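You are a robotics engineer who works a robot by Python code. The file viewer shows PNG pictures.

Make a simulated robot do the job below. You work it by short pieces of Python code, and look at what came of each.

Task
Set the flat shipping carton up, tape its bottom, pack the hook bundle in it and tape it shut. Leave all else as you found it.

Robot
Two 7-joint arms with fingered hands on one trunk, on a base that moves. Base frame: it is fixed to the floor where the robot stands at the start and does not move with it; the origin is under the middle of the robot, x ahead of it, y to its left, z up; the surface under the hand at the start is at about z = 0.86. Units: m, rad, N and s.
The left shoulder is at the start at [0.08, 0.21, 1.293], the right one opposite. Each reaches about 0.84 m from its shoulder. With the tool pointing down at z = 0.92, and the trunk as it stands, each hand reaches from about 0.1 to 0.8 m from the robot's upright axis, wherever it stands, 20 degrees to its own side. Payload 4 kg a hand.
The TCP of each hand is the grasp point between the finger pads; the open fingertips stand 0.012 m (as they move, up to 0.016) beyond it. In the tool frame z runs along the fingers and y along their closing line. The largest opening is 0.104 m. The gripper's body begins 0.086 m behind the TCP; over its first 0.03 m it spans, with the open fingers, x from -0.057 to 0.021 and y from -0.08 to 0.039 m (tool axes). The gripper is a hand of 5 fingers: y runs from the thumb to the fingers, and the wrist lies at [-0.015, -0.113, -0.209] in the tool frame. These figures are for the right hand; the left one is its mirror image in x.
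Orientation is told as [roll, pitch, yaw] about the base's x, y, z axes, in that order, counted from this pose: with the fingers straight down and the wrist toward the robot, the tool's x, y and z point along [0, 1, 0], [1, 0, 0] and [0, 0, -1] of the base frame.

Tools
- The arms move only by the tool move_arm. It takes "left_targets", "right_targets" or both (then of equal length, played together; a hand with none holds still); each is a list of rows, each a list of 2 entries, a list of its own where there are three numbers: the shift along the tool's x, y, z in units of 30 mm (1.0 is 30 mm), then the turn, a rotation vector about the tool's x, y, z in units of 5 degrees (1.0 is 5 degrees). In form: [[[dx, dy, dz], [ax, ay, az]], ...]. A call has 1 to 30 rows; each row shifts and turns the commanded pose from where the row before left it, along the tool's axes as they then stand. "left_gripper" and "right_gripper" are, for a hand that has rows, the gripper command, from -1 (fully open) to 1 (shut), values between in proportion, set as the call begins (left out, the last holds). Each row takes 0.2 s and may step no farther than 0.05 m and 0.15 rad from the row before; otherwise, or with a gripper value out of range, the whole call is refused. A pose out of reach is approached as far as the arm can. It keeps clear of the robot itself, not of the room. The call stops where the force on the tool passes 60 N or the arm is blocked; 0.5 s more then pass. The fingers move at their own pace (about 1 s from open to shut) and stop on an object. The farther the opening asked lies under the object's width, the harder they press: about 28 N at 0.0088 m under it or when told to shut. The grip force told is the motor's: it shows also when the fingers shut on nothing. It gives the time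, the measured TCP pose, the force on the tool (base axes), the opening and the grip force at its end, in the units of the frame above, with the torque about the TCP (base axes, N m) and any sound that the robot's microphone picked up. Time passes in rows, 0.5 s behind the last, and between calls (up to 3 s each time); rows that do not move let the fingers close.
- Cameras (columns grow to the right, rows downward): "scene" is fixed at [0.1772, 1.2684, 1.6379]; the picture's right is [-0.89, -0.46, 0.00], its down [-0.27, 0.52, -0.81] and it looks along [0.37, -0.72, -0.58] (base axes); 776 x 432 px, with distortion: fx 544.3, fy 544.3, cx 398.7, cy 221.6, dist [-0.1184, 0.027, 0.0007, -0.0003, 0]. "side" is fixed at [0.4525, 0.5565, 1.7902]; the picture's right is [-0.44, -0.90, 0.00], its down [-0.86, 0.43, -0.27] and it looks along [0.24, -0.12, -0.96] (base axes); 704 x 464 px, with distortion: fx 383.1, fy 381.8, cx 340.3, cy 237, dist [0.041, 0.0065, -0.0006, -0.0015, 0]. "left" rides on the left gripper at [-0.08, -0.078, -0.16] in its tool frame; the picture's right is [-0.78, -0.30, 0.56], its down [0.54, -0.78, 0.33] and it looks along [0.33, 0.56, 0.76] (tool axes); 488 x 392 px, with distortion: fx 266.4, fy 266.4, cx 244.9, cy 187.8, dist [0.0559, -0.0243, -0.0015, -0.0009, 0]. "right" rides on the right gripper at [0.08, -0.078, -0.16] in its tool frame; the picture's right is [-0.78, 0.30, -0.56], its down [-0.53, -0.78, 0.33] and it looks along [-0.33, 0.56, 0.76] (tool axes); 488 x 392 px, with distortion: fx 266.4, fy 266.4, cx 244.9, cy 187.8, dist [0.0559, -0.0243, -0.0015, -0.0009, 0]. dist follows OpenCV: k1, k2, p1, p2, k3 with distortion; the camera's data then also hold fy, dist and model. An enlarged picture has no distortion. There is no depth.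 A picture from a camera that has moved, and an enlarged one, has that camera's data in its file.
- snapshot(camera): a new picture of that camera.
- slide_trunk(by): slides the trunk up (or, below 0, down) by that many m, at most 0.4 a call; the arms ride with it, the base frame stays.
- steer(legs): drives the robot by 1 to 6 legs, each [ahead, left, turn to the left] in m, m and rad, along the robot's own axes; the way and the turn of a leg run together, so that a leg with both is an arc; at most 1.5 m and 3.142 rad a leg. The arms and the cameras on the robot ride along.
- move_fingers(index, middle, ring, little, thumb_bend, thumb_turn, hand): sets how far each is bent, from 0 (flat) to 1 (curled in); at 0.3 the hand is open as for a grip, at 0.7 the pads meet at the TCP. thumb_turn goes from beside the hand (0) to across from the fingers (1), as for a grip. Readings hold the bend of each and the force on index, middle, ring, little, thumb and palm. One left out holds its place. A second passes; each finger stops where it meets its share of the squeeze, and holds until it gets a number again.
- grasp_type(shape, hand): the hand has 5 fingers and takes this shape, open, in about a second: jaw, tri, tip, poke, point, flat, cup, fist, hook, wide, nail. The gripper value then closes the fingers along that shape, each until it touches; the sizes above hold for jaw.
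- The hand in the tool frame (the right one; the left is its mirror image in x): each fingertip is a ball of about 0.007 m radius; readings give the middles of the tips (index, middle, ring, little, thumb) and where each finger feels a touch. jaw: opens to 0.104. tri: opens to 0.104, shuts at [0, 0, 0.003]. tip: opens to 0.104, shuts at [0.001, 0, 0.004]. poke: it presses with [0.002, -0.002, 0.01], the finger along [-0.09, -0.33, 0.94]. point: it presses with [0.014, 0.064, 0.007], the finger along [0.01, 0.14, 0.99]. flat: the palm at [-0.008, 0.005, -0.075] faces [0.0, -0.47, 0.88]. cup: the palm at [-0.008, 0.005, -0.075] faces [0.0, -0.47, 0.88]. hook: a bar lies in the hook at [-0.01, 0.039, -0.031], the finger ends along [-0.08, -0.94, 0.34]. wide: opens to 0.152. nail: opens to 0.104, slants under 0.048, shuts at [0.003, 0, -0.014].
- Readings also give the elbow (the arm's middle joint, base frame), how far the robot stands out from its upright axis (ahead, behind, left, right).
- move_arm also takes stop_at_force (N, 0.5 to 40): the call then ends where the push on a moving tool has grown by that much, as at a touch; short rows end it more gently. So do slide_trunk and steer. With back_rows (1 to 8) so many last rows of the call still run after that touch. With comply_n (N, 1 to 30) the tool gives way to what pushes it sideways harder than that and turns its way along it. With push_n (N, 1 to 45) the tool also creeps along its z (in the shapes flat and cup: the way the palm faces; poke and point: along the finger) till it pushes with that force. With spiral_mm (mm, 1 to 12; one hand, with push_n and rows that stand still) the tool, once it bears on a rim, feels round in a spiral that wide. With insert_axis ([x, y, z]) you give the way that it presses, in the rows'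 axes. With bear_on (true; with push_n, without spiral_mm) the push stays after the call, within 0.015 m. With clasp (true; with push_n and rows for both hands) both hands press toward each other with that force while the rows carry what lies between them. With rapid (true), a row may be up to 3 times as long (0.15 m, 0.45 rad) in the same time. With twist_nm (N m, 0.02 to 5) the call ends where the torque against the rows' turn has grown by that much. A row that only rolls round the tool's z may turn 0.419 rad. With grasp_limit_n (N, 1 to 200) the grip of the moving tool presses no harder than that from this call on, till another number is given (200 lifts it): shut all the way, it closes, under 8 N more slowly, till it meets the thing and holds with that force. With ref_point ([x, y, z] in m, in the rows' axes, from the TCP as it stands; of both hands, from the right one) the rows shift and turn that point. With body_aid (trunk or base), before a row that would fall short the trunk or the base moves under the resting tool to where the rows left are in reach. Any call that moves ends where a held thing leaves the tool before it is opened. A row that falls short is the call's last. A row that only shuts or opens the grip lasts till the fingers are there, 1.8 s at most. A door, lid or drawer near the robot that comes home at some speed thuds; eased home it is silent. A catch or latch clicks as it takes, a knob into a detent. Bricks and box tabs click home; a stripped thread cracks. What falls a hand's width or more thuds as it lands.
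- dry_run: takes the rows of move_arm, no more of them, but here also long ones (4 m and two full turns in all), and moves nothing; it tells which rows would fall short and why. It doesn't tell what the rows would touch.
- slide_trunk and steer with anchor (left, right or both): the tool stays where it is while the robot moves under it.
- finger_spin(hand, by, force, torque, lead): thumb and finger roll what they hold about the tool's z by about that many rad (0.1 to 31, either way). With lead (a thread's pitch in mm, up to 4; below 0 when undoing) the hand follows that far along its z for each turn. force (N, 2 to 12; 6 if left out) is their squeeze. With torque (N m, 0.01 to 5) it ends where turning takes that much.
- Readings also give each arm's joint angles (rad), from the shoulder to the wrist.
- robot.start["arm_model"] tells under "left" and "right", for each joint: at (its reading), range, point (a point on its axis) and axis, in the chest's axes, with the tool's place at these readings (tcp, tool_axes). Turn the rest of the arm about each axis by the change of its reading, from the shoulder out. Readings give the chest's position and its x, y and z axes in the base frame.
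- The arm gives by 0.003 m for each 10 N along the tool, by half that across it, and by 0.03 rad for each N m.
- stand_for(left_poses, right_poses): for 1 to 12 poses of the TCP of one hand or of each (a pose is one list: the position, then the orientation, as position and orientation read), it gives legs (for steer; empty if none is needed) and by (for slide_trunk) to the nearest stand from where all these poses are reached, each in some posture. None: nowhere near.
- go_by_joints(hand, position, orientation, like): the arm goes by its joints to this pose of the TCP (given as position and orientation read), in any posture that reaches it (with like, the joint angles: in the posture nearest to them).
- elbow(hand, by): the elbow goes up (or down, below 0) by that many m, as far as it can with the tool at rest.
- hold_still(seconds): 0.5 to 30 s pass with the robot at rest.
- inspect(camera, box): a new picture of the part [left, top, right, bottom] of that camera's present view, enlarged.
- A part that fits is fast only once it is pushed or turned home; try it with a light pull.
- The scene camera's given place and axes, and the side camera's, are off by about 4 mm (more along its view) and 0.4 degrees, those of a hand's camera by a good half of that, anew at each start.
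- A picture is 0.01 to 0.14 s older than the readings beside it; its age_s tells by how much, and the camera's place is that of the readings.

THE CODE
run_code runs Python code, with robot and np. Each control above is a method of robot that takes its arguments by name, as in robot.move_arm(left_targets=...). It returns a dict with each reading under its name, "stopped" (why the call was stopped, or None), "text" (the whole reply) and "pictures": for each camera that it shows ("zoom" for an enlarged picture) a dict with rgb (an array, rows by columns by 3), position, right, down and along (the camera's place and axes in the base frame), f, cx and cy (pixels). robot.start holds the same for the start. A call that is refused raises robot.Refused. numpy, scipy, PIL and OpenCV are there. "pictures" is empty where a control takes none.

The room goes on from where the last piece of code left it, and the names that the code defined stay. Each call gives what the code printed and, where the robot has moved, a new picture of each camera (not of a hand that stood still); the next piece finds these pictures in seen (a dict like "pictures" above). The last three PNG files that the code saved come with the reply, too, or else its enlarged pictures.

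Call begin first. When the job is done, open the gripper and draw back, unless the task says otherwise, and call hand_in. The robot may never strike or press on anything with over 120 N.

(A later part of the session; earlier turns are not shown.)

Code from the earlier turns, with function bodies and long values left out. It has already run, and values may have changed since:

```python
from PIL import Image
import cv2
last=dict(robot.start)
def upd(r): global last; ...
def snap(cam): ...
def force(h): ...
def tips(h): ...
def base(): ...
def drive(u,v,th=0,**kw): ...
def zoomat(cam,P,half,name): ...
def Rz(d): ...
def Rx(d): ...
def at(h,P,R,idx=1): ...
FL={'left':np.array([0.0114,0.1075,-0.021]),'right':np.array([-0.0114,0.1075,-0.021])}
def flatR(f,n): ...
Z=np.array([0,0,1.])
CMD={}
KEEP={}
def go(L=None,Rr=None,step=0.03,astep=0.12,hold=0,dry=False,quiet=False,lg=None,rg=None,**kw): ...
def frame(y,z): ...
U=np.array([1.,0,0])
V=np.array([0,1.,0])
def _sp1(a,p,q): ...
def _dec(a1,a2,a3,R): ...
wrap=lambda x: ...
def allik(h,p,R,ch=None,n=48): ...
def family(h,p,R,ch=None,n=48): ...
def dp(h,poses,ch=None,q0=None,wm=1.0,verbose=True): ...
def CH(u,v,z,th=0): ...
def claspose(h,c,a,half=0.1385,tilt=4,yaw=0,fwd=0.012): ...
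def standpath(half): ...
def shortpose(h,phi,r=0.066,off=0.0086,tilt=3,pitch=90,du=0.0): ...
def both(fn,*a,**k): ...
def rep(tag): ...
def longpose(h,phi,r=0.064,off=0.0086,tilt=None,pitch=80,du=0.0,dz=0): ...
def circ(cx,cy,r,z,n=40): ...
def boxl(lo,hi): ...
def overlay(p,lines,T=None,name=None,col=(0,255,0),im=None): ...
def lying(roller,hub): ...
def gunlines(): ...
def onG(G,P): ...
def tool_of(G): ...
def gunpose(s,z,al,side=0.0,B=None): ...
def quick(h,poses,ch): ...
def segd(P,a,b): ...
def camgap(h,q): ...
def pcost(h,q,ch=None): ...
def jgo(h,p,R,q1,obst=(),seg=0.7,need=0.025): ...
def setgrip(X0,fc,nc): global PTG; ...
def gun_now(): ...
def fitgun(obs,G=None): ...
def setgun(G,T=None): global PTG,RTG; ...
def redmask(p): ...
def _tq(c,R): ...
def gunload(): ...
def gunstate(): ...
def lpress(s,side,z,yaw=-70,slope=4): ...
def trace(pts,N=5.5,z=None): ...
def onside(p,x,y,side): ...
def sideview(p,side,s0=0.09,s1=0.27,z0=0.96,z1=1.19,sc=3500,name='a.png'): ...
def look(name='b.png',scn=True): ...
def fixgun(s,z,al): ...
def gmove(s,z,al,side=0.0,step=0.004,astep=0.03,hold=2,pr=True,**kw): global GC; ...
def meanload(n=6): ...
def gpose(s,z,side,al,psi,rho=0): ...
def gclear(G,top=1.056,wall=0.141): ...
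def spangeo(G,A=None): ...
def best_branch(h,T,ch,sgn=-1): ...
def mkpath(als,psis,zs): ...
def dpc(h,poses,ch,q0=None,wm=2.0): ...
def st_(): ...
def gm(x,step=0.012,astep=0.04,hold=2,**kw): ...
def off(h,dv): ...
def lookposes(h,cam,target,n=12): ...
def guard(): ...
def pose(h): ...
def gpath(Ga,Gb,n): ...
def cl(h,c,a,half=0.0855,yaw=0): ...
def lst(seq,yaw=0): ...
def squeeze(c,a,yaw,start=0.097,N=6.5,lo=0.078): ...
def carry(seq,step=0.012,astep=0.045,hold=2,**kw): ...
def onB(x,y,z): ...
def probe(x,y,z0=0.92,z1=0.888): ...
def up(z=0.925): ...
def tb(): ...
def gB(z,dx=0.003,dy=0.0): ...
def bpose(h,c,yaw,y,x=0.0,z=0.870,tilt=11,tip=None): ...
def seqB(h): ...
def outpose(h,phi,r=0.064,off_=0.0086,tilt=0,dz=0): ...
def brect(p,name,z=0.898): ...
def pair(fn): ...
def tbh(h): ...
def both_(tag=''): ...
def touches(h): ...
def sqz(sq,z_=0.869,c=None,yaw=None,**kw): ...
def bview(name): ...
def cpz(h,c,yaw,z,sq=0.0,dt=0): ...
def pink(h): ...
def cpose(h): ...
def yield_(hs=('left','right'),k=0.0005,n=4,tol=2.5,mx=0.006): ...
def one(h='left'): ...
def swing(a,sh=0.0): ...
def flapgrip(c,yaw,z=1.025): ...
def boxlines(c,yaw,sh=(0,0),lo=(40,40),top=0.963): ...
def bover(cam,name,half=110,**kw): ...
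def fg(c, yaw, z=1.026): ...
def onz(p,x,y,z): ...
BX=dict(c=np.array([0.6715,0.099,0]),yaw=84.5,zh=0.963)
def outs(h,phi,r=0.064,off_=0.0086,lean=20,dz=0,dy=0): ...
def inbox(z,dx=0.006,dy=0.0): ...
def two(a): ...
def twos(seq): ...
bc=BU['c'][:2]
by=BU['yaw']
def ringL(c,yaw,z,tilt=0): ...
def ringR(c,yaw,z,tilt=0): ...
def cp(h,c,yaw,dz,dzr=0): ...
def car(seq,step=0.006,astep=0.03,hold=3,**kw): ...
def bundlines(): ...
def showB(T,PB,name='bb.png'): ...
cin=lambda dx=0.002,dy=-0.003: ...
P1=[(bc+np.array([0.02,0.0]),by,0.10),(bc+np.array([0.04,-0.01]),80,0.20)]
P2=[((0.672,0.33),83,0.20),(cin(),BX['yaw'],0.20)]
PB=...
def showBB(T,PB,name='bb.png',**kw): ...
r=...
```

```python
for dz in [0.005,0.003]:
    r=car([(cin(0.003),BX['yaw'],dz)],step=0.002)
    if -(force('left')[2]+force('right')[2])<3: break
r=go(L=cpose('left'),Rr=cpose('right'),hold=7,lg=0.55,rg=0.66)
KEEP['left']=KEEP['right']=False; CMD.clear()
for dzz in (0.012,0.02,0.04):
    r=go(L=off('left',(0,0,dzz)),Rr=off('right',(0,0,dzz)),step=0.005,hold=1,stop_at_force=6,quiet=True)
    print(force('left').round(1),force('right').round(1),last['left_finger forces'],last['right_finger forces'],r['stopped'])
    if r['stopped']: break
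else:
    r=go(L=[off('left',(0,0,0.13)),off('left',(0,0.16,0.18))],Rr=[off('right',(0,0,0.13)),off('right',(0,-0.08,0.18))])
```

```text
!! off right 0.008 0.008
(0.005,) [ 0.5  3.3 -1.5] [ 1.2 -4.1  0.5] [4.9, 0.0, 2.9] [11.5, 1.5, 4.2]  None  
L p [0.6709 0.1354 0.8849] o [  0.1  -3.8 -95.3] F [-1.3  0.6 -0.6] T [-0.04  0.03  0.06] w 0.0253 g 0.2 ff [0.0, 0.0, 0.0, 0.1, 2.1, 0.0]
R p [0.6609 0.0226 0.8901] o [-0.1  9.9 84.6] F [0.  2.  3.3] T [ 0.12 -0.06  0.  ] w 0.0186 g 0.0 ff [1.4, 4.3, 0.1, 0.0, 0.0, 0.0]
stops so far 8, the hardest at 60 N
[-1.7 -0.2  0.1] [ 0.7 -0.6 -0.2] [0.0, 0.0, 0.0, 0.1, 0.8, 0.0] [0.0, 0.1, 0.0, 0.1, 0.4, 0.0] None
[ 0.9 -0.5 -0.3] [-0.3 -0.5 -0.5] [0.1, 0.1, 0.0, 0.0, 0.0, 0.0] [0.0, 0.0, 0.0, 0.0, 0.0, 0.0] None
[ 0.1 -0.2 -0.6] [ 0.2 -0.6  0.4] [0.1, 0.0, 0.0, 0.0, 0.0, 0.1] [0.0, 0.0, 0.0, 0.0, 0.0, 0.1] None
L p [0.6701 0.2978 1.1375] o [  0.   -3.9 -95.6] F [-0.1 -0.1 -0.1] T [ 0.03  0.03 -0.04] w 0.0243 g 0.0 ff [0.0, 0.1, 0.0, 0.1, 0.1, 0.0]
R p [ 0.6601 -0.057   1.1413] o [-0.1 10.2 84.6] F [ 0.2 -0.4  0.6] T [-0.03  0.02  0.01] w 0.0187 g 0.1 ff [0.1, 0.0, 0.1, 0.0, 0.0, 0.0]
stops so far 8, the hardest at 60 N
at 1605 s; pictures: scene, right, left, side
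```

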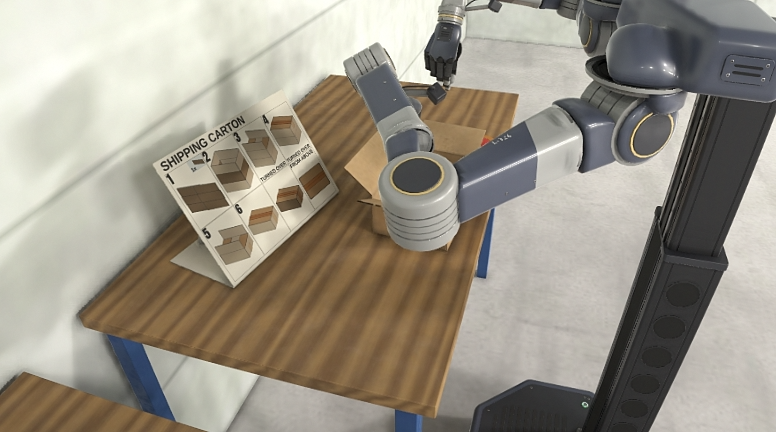

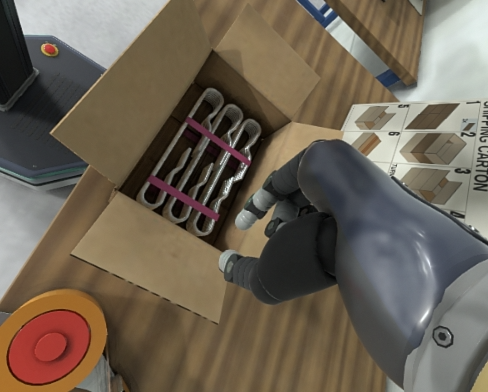

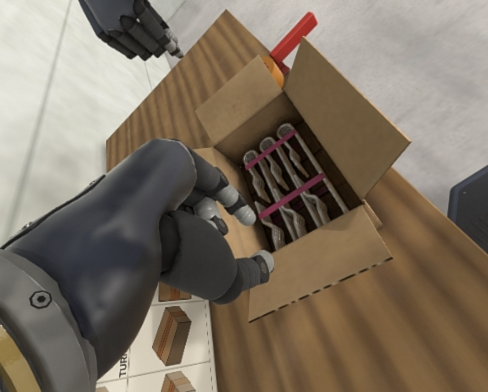

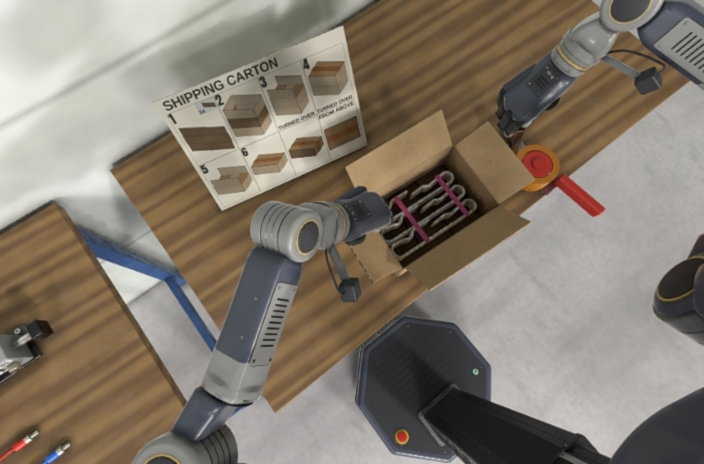

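```python
drive(0.215,0.13,0); CMD.clear()
for h in('left','right'): upd(robot.grasp_type(shape='flat',hand=h))
def ins(h,phi,r=0.066,off_=0.0086,lean=None,dz=0,dy=0):
    sg=1 if h=='left' else -1; t=np.radians(phi); Q=Rz(BX['yaw']-90); out=Q@(sg*V)
    l=np.radians(np.interp(phi,[-60,0,60,120],[48,30,20,15]) if lean is None else lean)
    y_=0.1365-r*np.sin(t)+off_*np.cos(t)+dy; z_=BX['zh']+r*np.cos(t)+off_*np.sin(t)+dz
    return at(h,BX['c']+out*y_+Z*z_,flatR(-Z*np.cos(l)-out*np.sin(l),out*np.cos(l)-Z*np.sin(l)),FL[h])
A0=lambda h:[ins(h,-60,dy=0.055,dz=0.10),ins(h,-60,dy=0.055,dz=0.0)]
go(L=A0('left')+[ins('left',a) for a in(-60,0,60,118)],Rr=A0('right')+[ins('right',a) for a in(-60,0,60,118)],dry=True)
print(pose('left')[0],pose('right')[0],tips('left').min(0),tips('right').min(0))
r=go(L=A0('left')[0],Rr=A0('right')[0])
r=go(L=A0('left')[1],Rr=A0('right')[1],step=0.015,stop_at_force=5)
print(tips('left'),tips('right'))
bover('side','o2.png',half=100,lo=(46,46),sh=(60,55));
```

```text
base [ 0.2166  0.1313 -0.005 ] None
['every row is in reach']
[0.6506 0.1391 1.1369] [ 0.6409 -0.2152  1.1403] [0.6072 0.0343 1.1633] [ 0.6009 -0.1497  1.1353]
L p [0.694  0.4618 1.0952] o [ -0.3  14.2 -95.7] F [-0.5  0.   0.8] T [-0.01 -0.01  0.  ] w 0.0 g 0.0 ff [0.0, 0.1, 0.0, 0.0, 0.1, 0.0]
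R p [ 0.6254 -0.2594  1.0954] o [-0.3 13.7 84.5] F [-0.2 -0.1  0.3] T [ 0.04  0.01 -0.01] w 0.0001 g 0.1 ff [0.1, 0.1, 0.0, 0.0, 0.0, 0.1]
stops so far 8, the hardest at 60 N
L p [0.6963 0.4594 0.9939] o [  0.3  13.9 -95.4] F [ 0.4  0.5 -0.4] T [-0.    0.03  0.01] w 0.0 g 0.1 ff [0.1, 0.1, 0.1, 0.0, 0.0, 0.0]
R p [ 0.6241 -0.2638  0.995 ] o [ 0.1 14.3 84.6] F [-0.1 -0.2  0.8] T [ 0.01 -0.01 -0.02] w 0.0001 g 0.1 ff [0.1, 0.0, 0.1, 0.0, 0.0, 0.0]
stops so far 8, the hardest at 60 N
[[0.675  0.3619 0.9939]
 [0.6968 0.3515 0.9873]
 [0.72   0.3557 0.9934]
 [0.7432 0.3726 1.0123]
 [0.6495 0.3979 1.0257]] [[ 0.6213 -0.1634  0.9951]
 [ 0.6452 -0.1577  0.9876]
 [ 0.6667 -0.1676  0.993 ]
 [ 0.6864 -0.1881  1.0114]
 [ 0.5906 -0.1938  1.0268]]
at 1617 s; pictures: scene, right, left, side, o2.png
```

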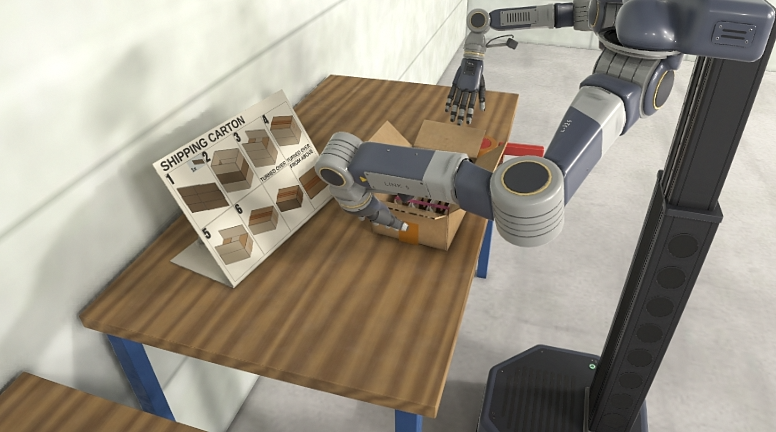

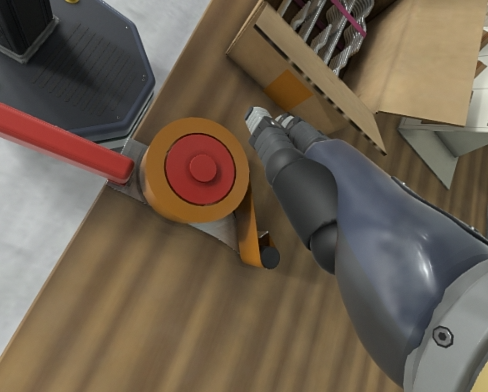

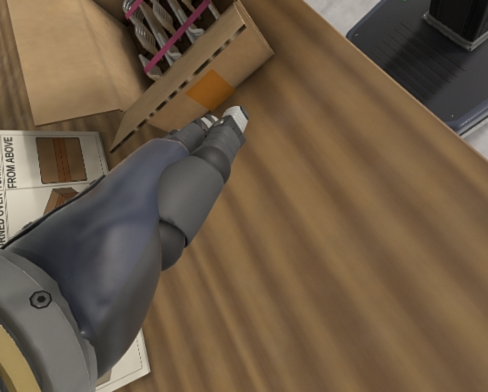

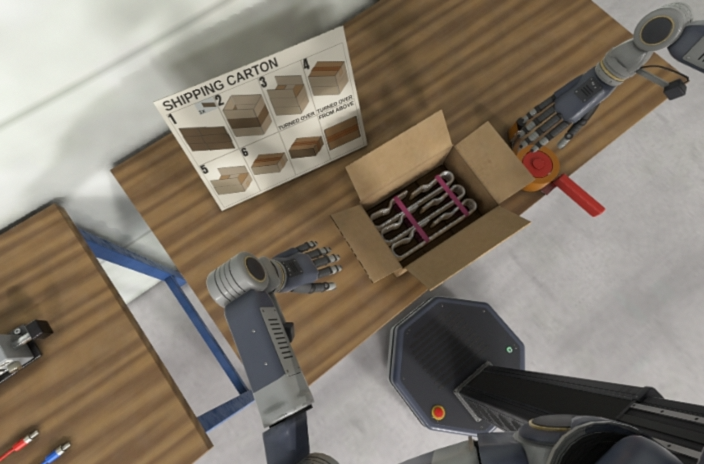

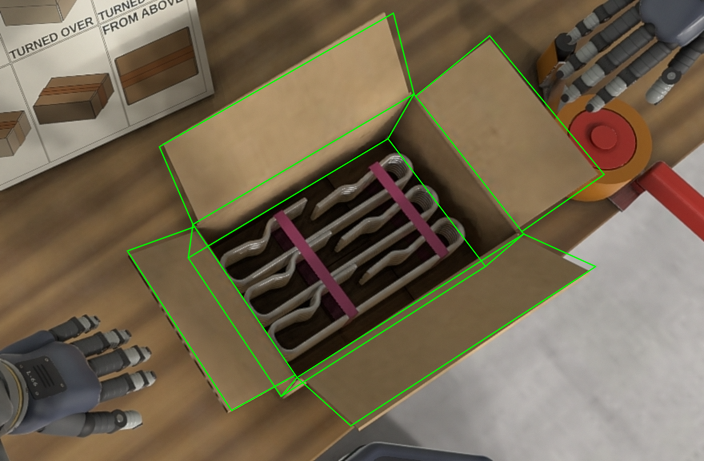

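```python
KEEP['left']=KEEP['right']=True
for seq in ([-62],[-45,-30,-15],[0,15,30],[45,60,75],[90,100]):
    r=go(L=[ins('left',a) for a in seq],Rr=[ins('right',a) for a in seq],step=0.008,astep=0.05,hold=2,quiet=True)
    print(seq[-1],force('left').round(1),force('right').round(1),r['stopped'],r.get('heard'))
    if r['stopped'] or max(np.linalg.norm(force('left')),np.linalg.norm(force('right')))>10: break
```

```text
-62 [-0.4  0.9 -0.5] [-0.1 -0.3  0.6] None None
-15 [0.3 0.6 0.2] [ 0.2 -1.9 -0.1] None None
30 [0.1 3.5 0.5] [-0.1 -2.4  0.3] None None
75 [0.7 1.3 2.2] [0.  0.1 2.9] None None
100 [-0.3 -0.9  2.4] [-0.   1.4  2.6] None None
at 1629 s; pictures: scene, right, left, side
```

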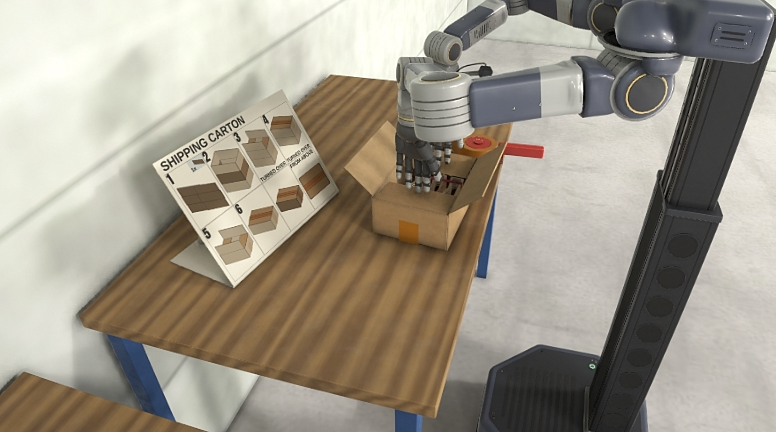

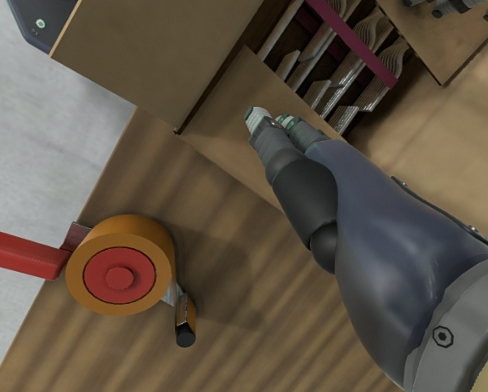

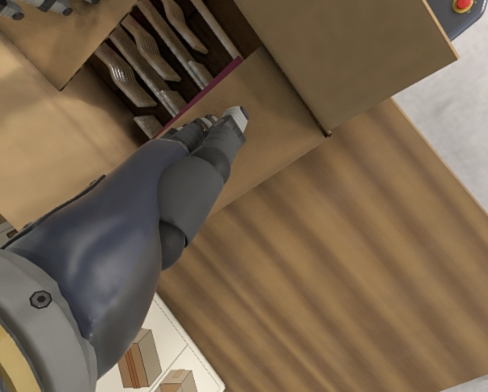

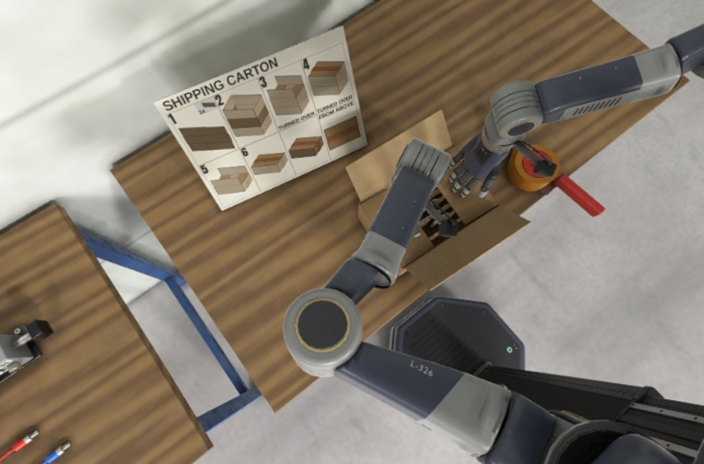

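```python
r=go(L=[ins('left',a) for a in (108,115)],Rr=[ins('right',a) for a in (108,115)],step=0.006,hold=2,quiet=True); print(force('left').round(1),force('right').round(1))
upd(robot.hold_still(seconds=30)); upd(robot.hold_still(seconds=15)); print(force('left').round(1),force('right').round(1))
r=go(L=[ins('left',a) for a in (100,85,70)],Rr=[ins('right',a) for a in (100,85,70)],step=0.008,hold=1,quiet=True); print(force('left').round(1),force('right').round(1))
KEEP['left']=KEEP['right']=False
r=go(L=[ins('left',70,dz=0.08,dy=0.03),ins('left',70,dz=0.10,dy=0.2,lean=40)],Rr=[ins('right',70,dz=0.08,dy=0.03),ins('right',70,dz=0.10,dy=0.14,lean=40)])
bover('side','o2.png',half=80,lo=(46,46),sh=(-85,-85));bover('right','o3.png',half=80,lo=(46,46),sh=(-85,-85));
```

```text
[-1.3 -1.3  2.8] [0.4 0.4 4.2]
[-0.4 -0.   0.8] [-0.5  1.1  1.1]
[-0.3  0.1 -0.7] [-0.3 -0.4 -0.3]
L p [0.6959 0.4854 1.1135] o [  0.1  21.5 -95.7] F [-0.6 -0.4 -0.2] T [0.   0.02 0.03] w 0.0 g 0.0 ff [0.0, 0.1, 0.0, 0.0, 0.1, 0.1]
R p [ 0.6273 -0.223   1.1152] o [ 0.3 22.2 84.6] F [ 0.2 -0.   0.7] T [-0.02 -0.04  0.02] w 0.0001 g 0.1 ff [0.1, 0.0, 0.1, 0.1, 0.0, 0.0]
stops so far 8, the hardest at 60 N
at 1680 s; pictures: scene, right, left, side, o2.png, o3.png
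```

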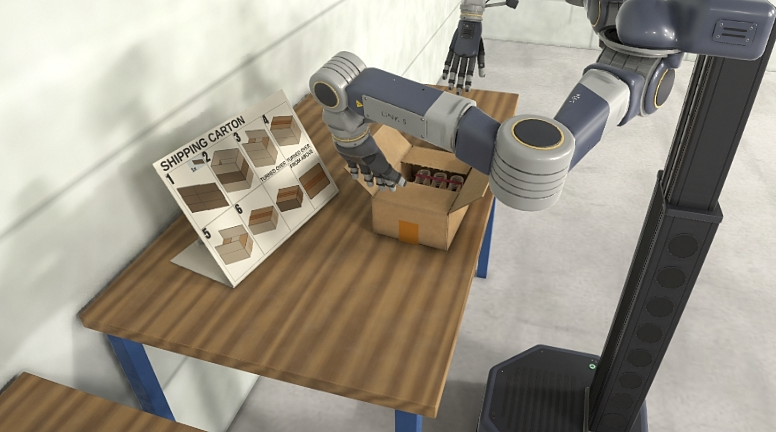

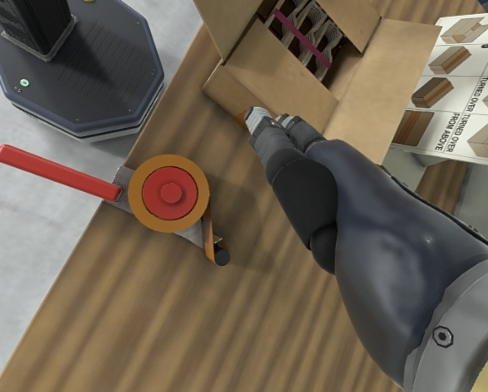

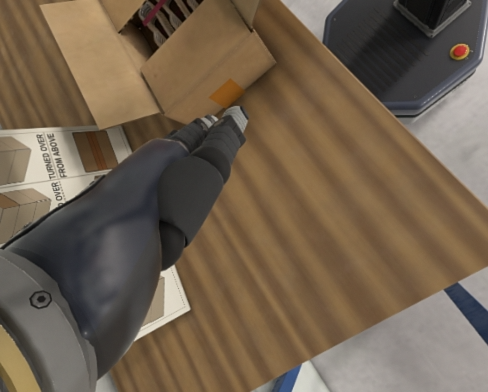

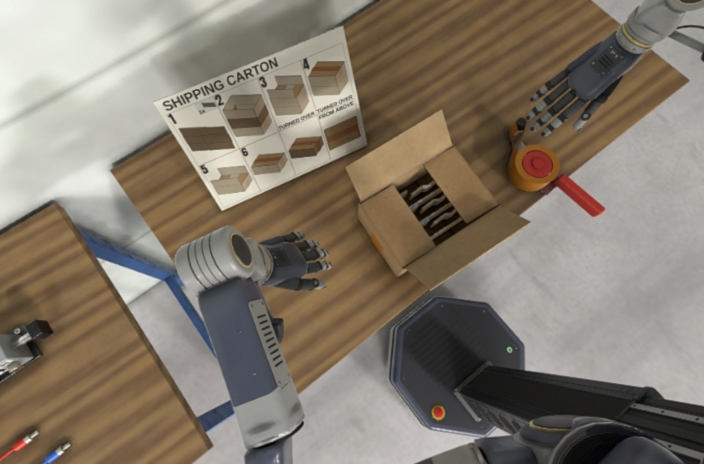

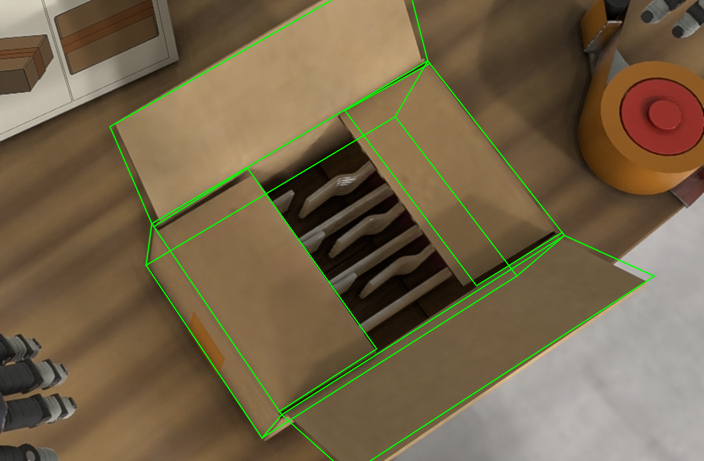

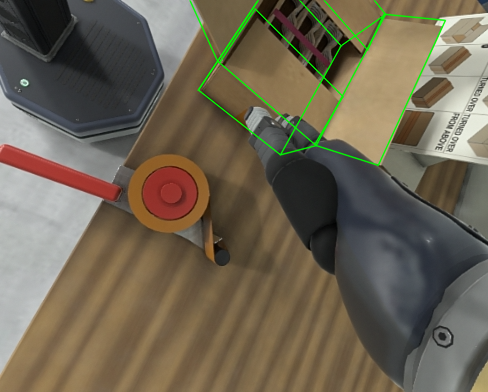

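```python
def fing(h,P,yaw,lean=50):  # flat hand, fingers pointing along heading yaw and down; P = middle fingertip centre
    hd=Rz(yaw)@U; l=np.radians(lean)
    return at(h,np.array(P,float),flatR(-Z*np.cos(l)+hd*np.sin(l),-hd*np.cos(l)-Z*np.sin(l)),FL[h])
def onX(x,y,z,c=None,yaw=None): 
    c=BX['c'] if c is None else np.array([c[0],c[1],0]); return c+Rz(BX['yaw'] if yaw is None else yaw)@np.array([x,y,0])+Z*z
yb=BX['yaw']
w=[fing('right',onX(-0.165,0,1.0),yb,55),fing('right',onX(-0.165,0,0.932),yb,55)]
go(Rr=w+[fing('right',onX(-0.01,0,0.932),yb,55)],dry=True)
r=go(L=[off('left',(0,0.08,0.0))],quiet=True)
r=go(Rr=w,step=0.015,quiet=True,stop_at_force=6); print(r['stopped'],tips('right'))
KEEP['right']=True
for x in(-0.146,-0.135,-0.11,-0.06,-0.008):
    r=go(Rr=fing('right',onX(x,0,0.932),yb,55),step=0.006,hold=1,quiet=True); print(x,force('right').round(1),last['right_finger forces'],r['stopped'])
    if r['stopped'] or np.linalg.norm(force('right'))>25: break
KEEP['right']=False
print(tips('right'))
```

```text
['every row is in reach']
None [[ 0.6333 -0.0725  0.9363]
 [ 0.6564 -0.0692  0.9257]
 [ 0.6787 -0.0767  0.9344]
 [ 0.6981 -0.0995  0.9503]
 [ 0.602  -0.1067  0.9634]]
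-0.146 [ 0.5 -0.2 -0.3] [0.0, 0.0, 0.0, 0.0, 0.0, 0.0] None
-0.135 [-1.2 -7.7  1.1] [0.0, 7.4, 0.0, 0.0, 0.0, 0.0] None
-0.11 [-0.  -6.2 -3. ] [0.1, 6.3, 0.0, 0.0, 0.1, 0.0] None
-0.06 [-0.1 -4.8 -1.3] [0.1, 5.1, 0.1, 0.1, 0.0, 0.0] None
-0.008 [-0.6 -6.8  0.2] [0.0, 7.8, 0.0, 0.0, 0.1, 0.1] None
[[0.6483 0.0795 0.9378]
 [0.6728 0.086  0.9312]
 [0.6936 0.0749 0.936 ]
 [0.7128 0.052  0.9519]
 [0.6166 0.0455 0.9647]]
at 1699 s; pictures: scene, right, left, side
```

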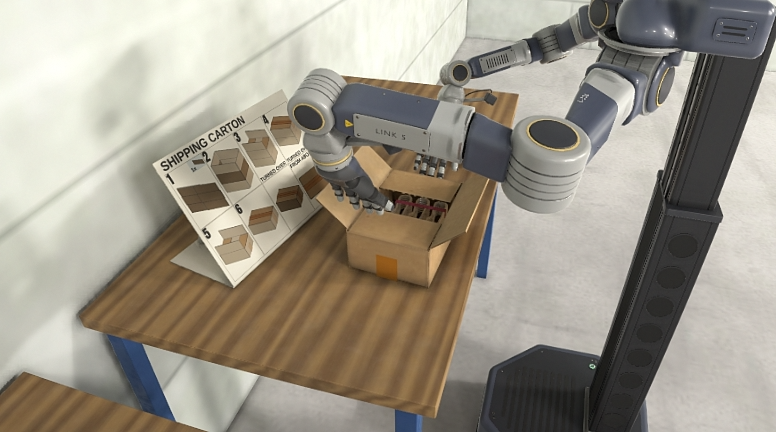

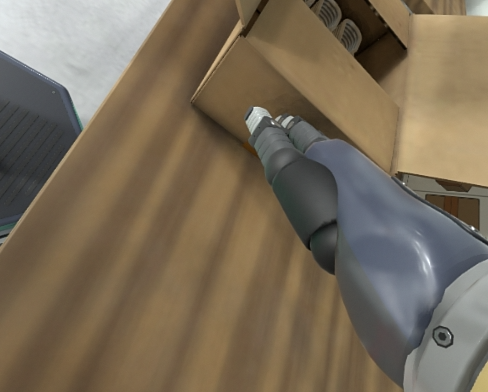

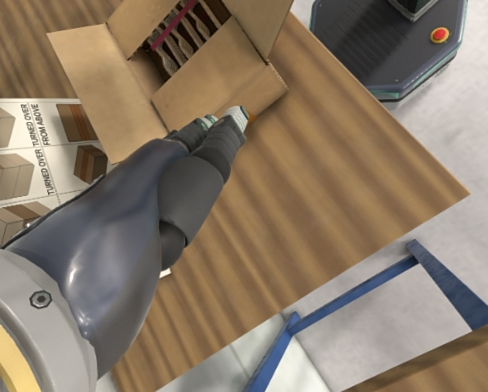

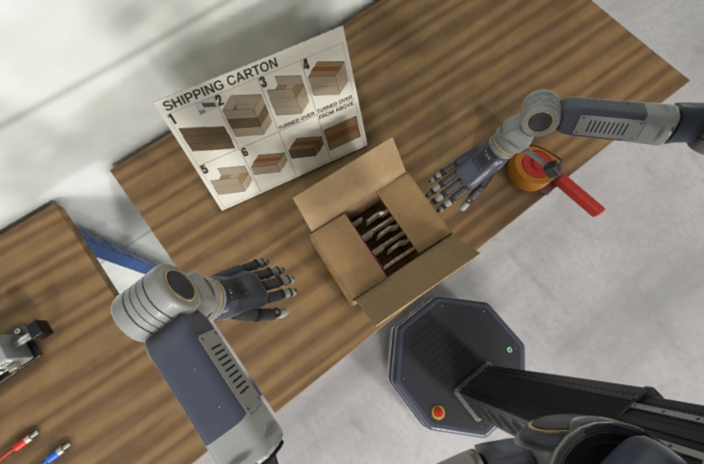

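```python
r=go(Rr=[fing('right',onX(-0.04,0,0.935),yb,55)],step=0.015,quiet=True)
BX=dict(c=np.array([0.686,0.231,0]),yaw=84.5,zh=0.963)
pd=bover('side','o2.png',half=90,lo=(46,46),sh=(-90,-90)); ps=bover('scene','o1.png',half=90,lo=(46,46),sh=(-90,-90));
```

```text
at 1701 s; pictures: scene, right, side, o2.png, o1.png
```

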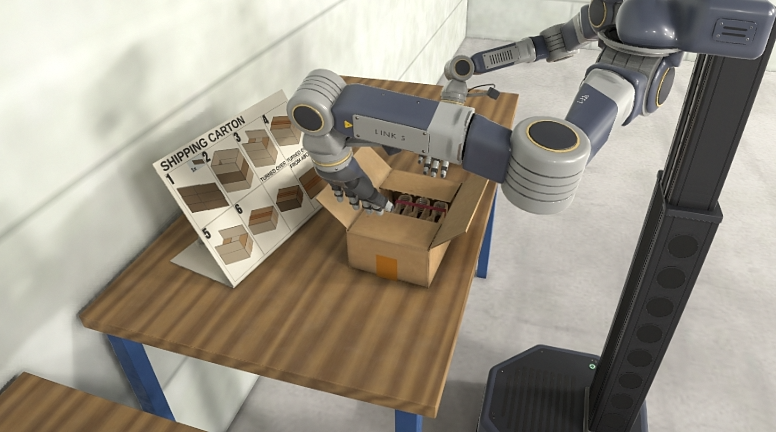

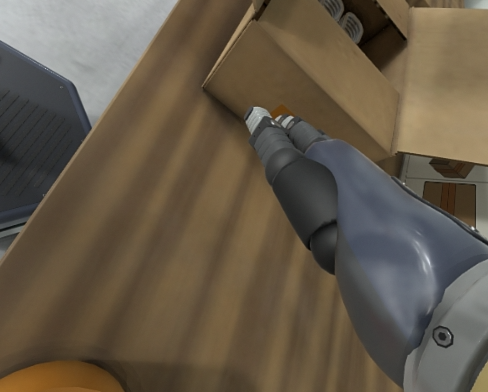

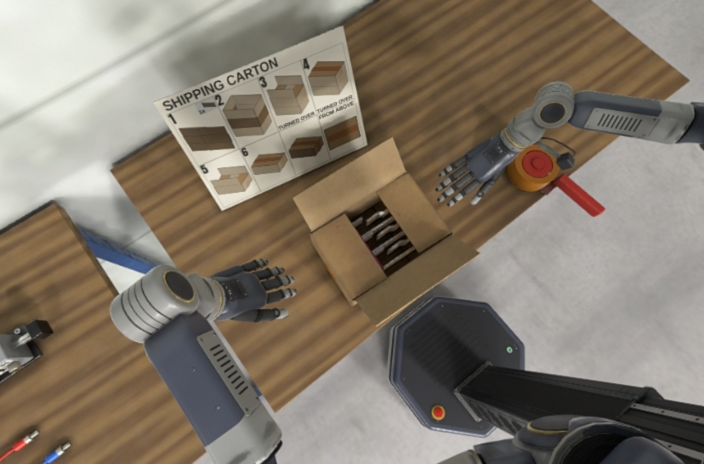

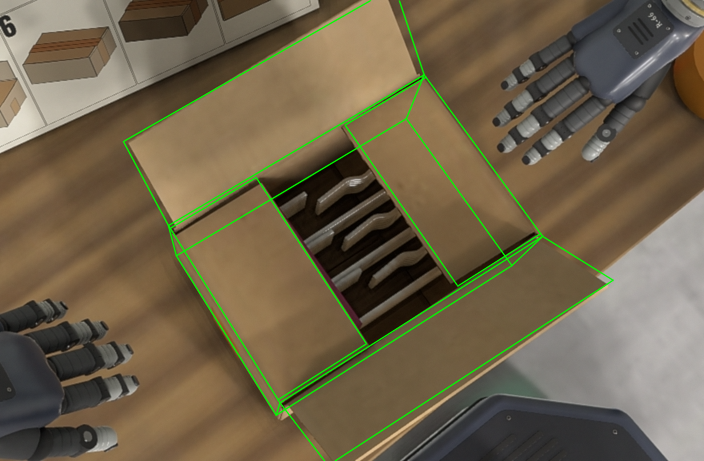

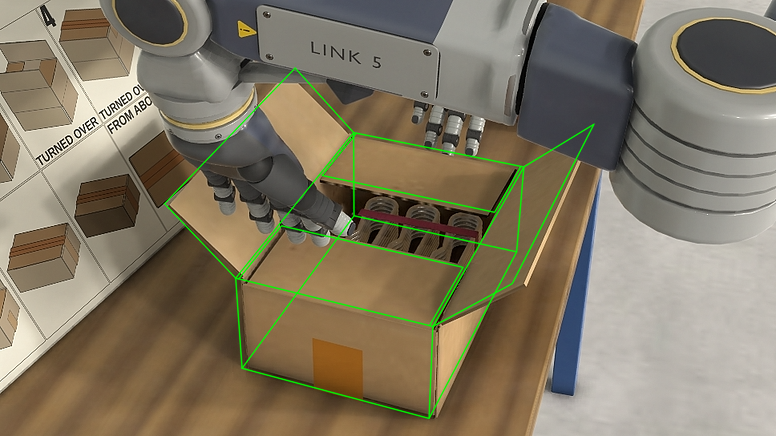

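```python
BX=dict(c=np.array([0.683,0.2315,0]),yaw=84.5,zh=0.963)
drive(0.235,0.23,0); CMD.clear()
FTIP={h:np.array(last[h+'_fingertips']) for h in('left','right')}
def pin(h,c,yaw,wall,lat,z,head,lean,gap):
    n={'+x':U,'-x':-U,'+y':V,'-y':-V}[wall]; half=0.138 if 'x' in wall else 0.092
    t=V if 'x' in wall else U
    P=np.array([c[0],c[1],0])+Rz(yaw)@(n*(half+0.007+gap)+t*lat)+Z*z
    p,R=fing(h,P,head,lean); N=Rz(yaw)@n
    lead=((p+FTIP[h][:4]@R.T-P)@N).min()
    return p-N*lead,R
def st1(f,gap,z=0.932,dz=0):
    yaw=84.5+f*50.5; c=np.array([0.683,0.2315])+f*np.array([0.003,0.0])
    return dict(L=pin('left',c,yaw,'+x',0.035,z+dz,-95.5+f*40,40,gap),Rr=pin('right',c,yaw,'-x',-0.035,z+dz,84.5+f*30,35,gap))
def mrg(lst_): return dict(L=[a['L'] for a in lst_],Rr=[a['Rr'] for a in lst_])
go(**mrg([st1(0,0.02,dz=0.07),st1(0,0.02),st1(0.5,0),st1(1,0)]),dry=True)
print(pose('left')[0],pose('right')[0],tips('right'))
```

```text
base [0.2328 0.2309 0.    ] None
['every row is in reach']
[0.7105 0.6654 1.1168] [0.6661 0.049  0.9283] [[0.6636 0.1485 0.9417]
 [0.6872 0.1555 0.9363]
 [0.709  0.1443 0.9399]
 [0.7283 0.1215 0.9558]
 [0.6322 0.1142 0.9685]]
at 1708 s; pictures: scene, right, left, side
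```

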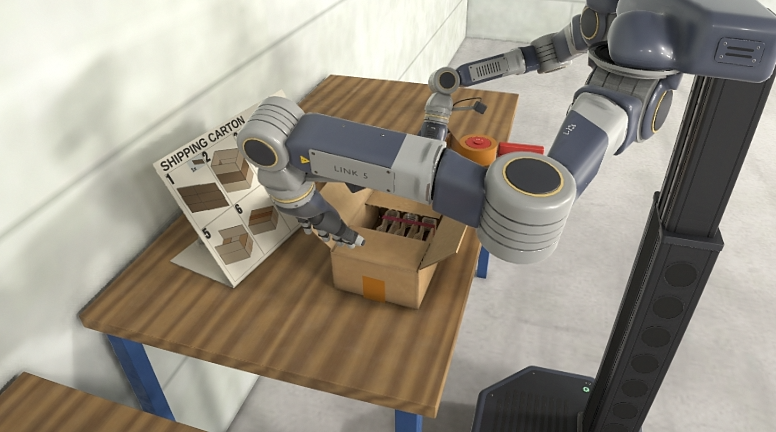

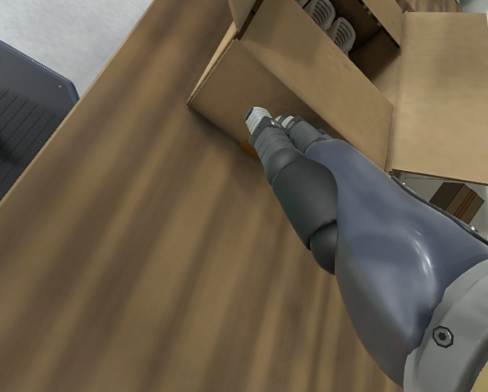

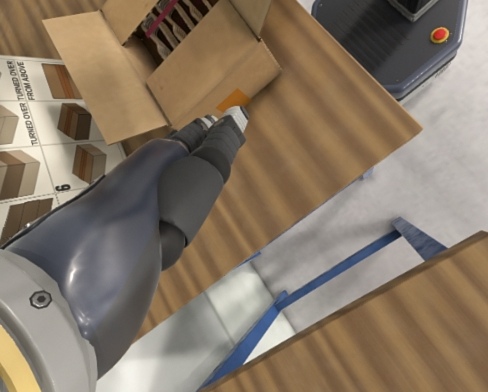

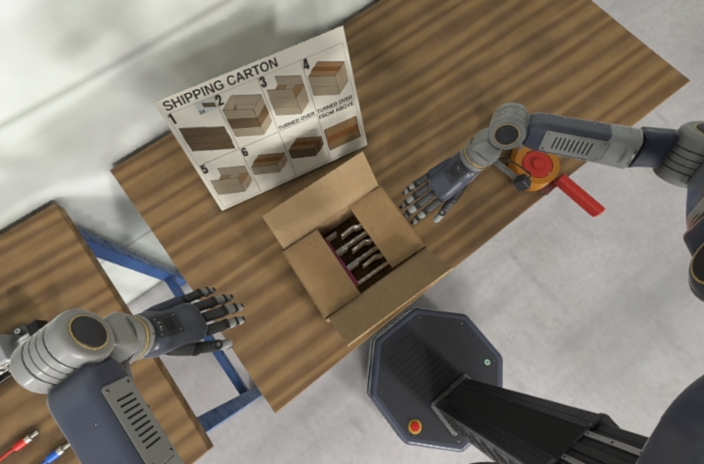

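```python
r=go(Rr=[off('right',(-0.002,-0.03,0.01))],step=0.012,quiet=True)
BX=dict(c=np.array([0.697,0.300,0]),yaw=84.5,zh=0.963)
pd=bover('side','o2.png',half=90,lo=(46,46),sh=(-90,-90));
print(base())
```

```text
(np.float64(0.23285914173923833), np.float64(0.23103166473119083), np.float64(3.24652726464425e-05))
at 1709 s; pictures: scene, right, side, o2.png
```

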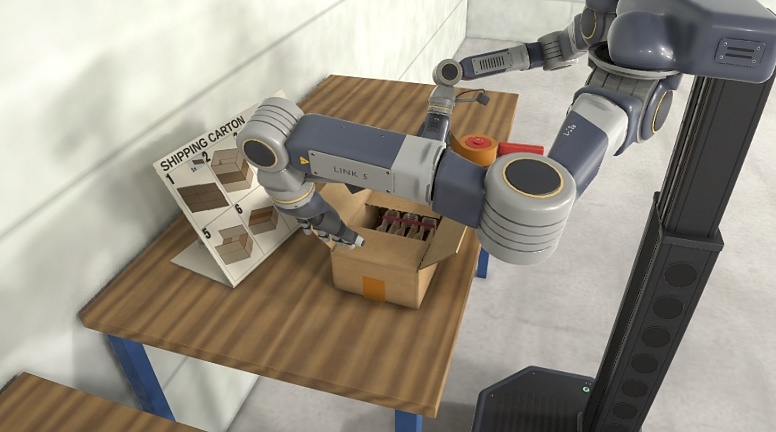

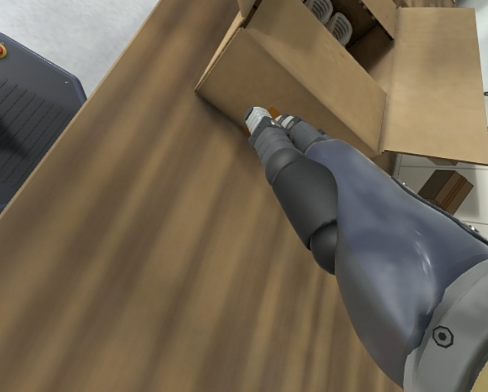

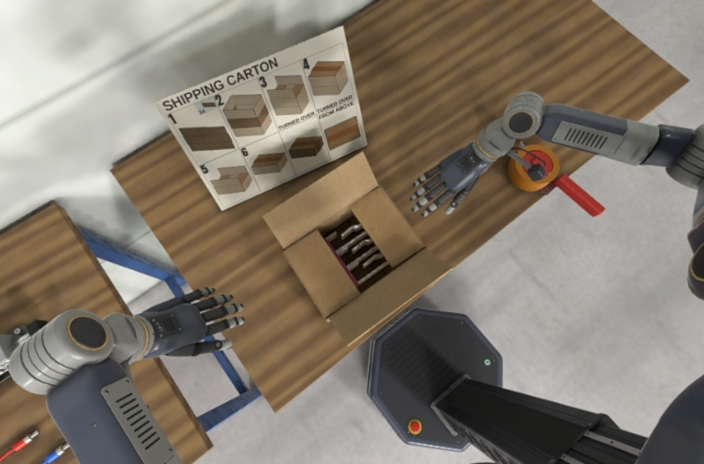

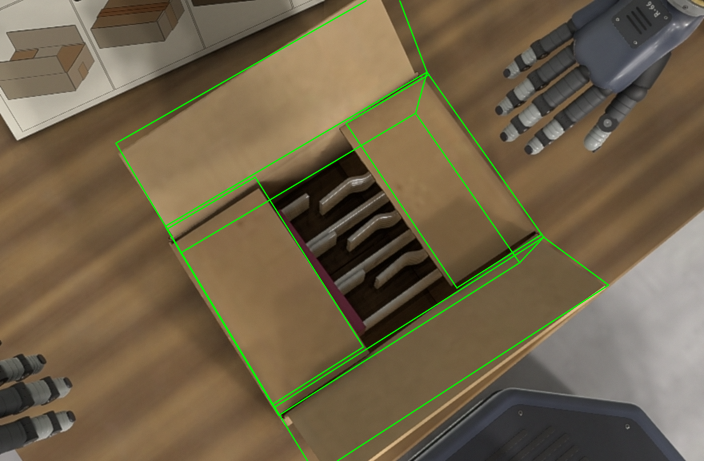

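```python
BX=dict(c=np.array([0.692,0.302,0]),yaw=86.5,zh=0.963)
def st1(f,gap,z=0.932,dz=0,g=None):
    g=f if g is None else g
    yaw=86.5+f*48.5; c=np.array([0.692,0.302])+g*np.array([-0.007,-0.045])
    return dict(L=pin('left',c,yaw,'+x',0.035,z+dz,-93.5+f*40,40,gap),Rr=pin('right',c,yaw,'-x',-0.035,z+dz,86.5+f*28,35,gap))
go(**mrg([st1(0,0.025,dz=0.05),st1(0,0.02),st1(0.5,0),st1(1,0)]),dry=True)
r=go(L=st1(0,0.025,dz=0.06)['L'],Rr=st1(0,0.025)['Rr'],step=0.02,quiet=True)
r=go(**st1(0,0.012),step=0.012,quiet=True,stop_at_force=5)
KEEP['left']=KEEP['right']=True
for gap in(0.004,0.0,-0.003,-0.005,-0.007):
    r=go(**st1(0,gap),step=0.003,hold=3,quiet=True); print(gap,force('left').round(1),force('right').round(1),last['left_finger forces'][:5],last['right_finger forces'][:5])
    if (force('left')[1]-force('right')[1])/2>7.5: break
GAP=gap
```

```text
['every row is in reach']
0.004 [ 0.5 -1.  -0.1] [0.8 0.5 0.1] [0.0, 0.0, 0.0, 0.0, 0.0] [0.1, 0.0, 0.0, 0.1, 0.1]
0.0 [0.2 1.5 0. ] [-0.1  0.5  0.5] [0.0, 1.6, 0.0, 0.1, 0.1] [0.0, 0.1, 0.0, 0.0, 0.1]
-0.003 [-0.5  5.5  1.2] [ 0.3 -0.5  0.1] [0.0, 5.5, 0.0, 0.1, 0.0] [0.1, 0.1, 0.1, 0.1, 0.0]
-0.005 [-1.   6.9  0.3] [-0.5 -1.8  0.7] [0.1, 7.3, 0.1, 0.1, 0.0] [0.0, 2.0, 0.0, 0.0, 0.1]
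  !! off left 0.0064 0.009
-0.007 [0.2 9.6 3.7] [ 0.  -7.5  3.4] [0.0, 10.9, 0.0, 0.0, 0.1] [0.0, 6.8, 0.1, 0.1, 0.0]
at 1721 s; pictures: scene, right, left, side
```

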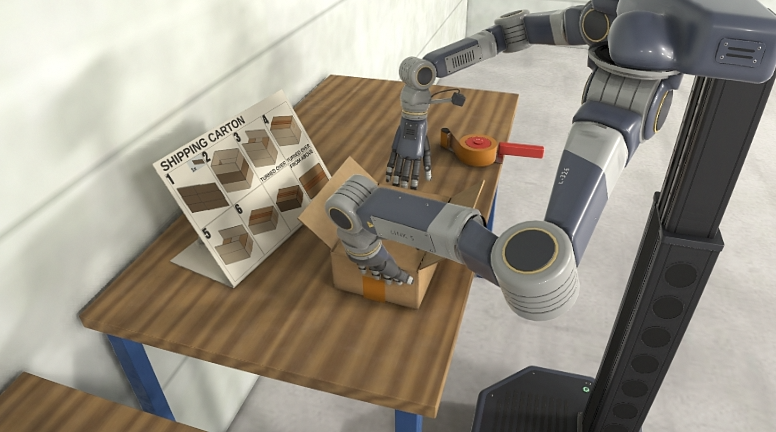

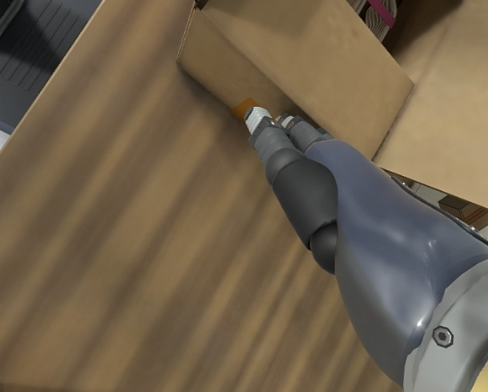

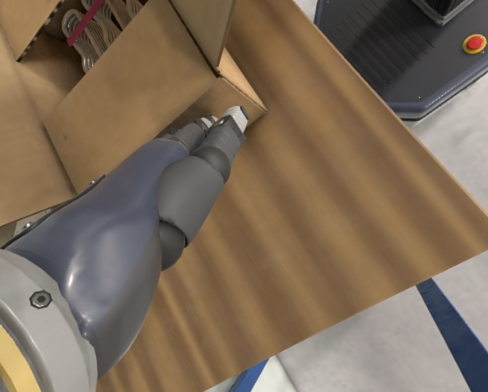

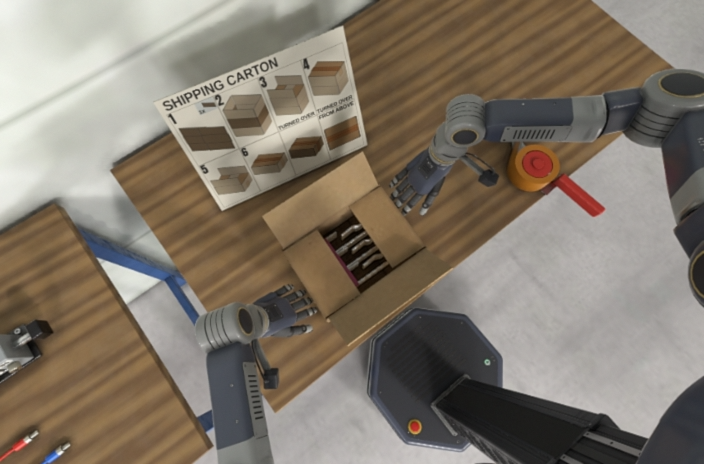

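```python
for seq in ([(0.1,0.3),(0.25,0.7)],[(0.4,1),(0.55,1)],[(0.7,1),(0.85,1),(1.0,1)]):
    r=go(**mrg([st1(f,GAP,g=g) for f,g in seq]),step=0.007,astep=0.04,hold=2,quiet=True)
    print(seq[-1],force('left').round(1),force('right').round(1),last['left_finger forces'][:5],last['right_finger forces'][:5],r['stopped'])
    if r['stopped'] or max(np.linalg.norm(force('left')),np.linalg.norm(force('right')))>22: break
BX=dict(c=np.array([0.685,0.257,0]),yaw=135,zh=0.963)
pd=bover('side','o2.png',half=100,lo=(46,46),sh=(-90,-90));
```

```text
!! off left 0.0083 0.019
(0.25, 0.7) [-2.7 16.1  2.8] [ 1.6 -9.  -1.8] [0.0, 15.5, 0.1, 0.0, 0.0] [0.0, 9.3, 0.0, 0.0, 0.1] None
  !! off left 0.0067 0.019
  !! off right 0.007 0.019
(0.55, 1) [-1.5  7.7 -0.7] [  4.  -10.    1.5] [0.1, 8.0, 0.0, 0.0, 0.1] [0.0, 12.0, 0.0, 0.0, 0.0] None
  !! off left 0.0079 0.025
  !! off right 0.0076 0.028
(1.0, 1) [-9.  10.6  0.8] [  9.  -10.6   1.2] [0.1, 13.4, 0.1, 0.0, 0.0] [1.3, 11.5, 0.0, 0.0, 0.1] None
at 1730 s; pictures: scene, right, left, side, o2.png
```

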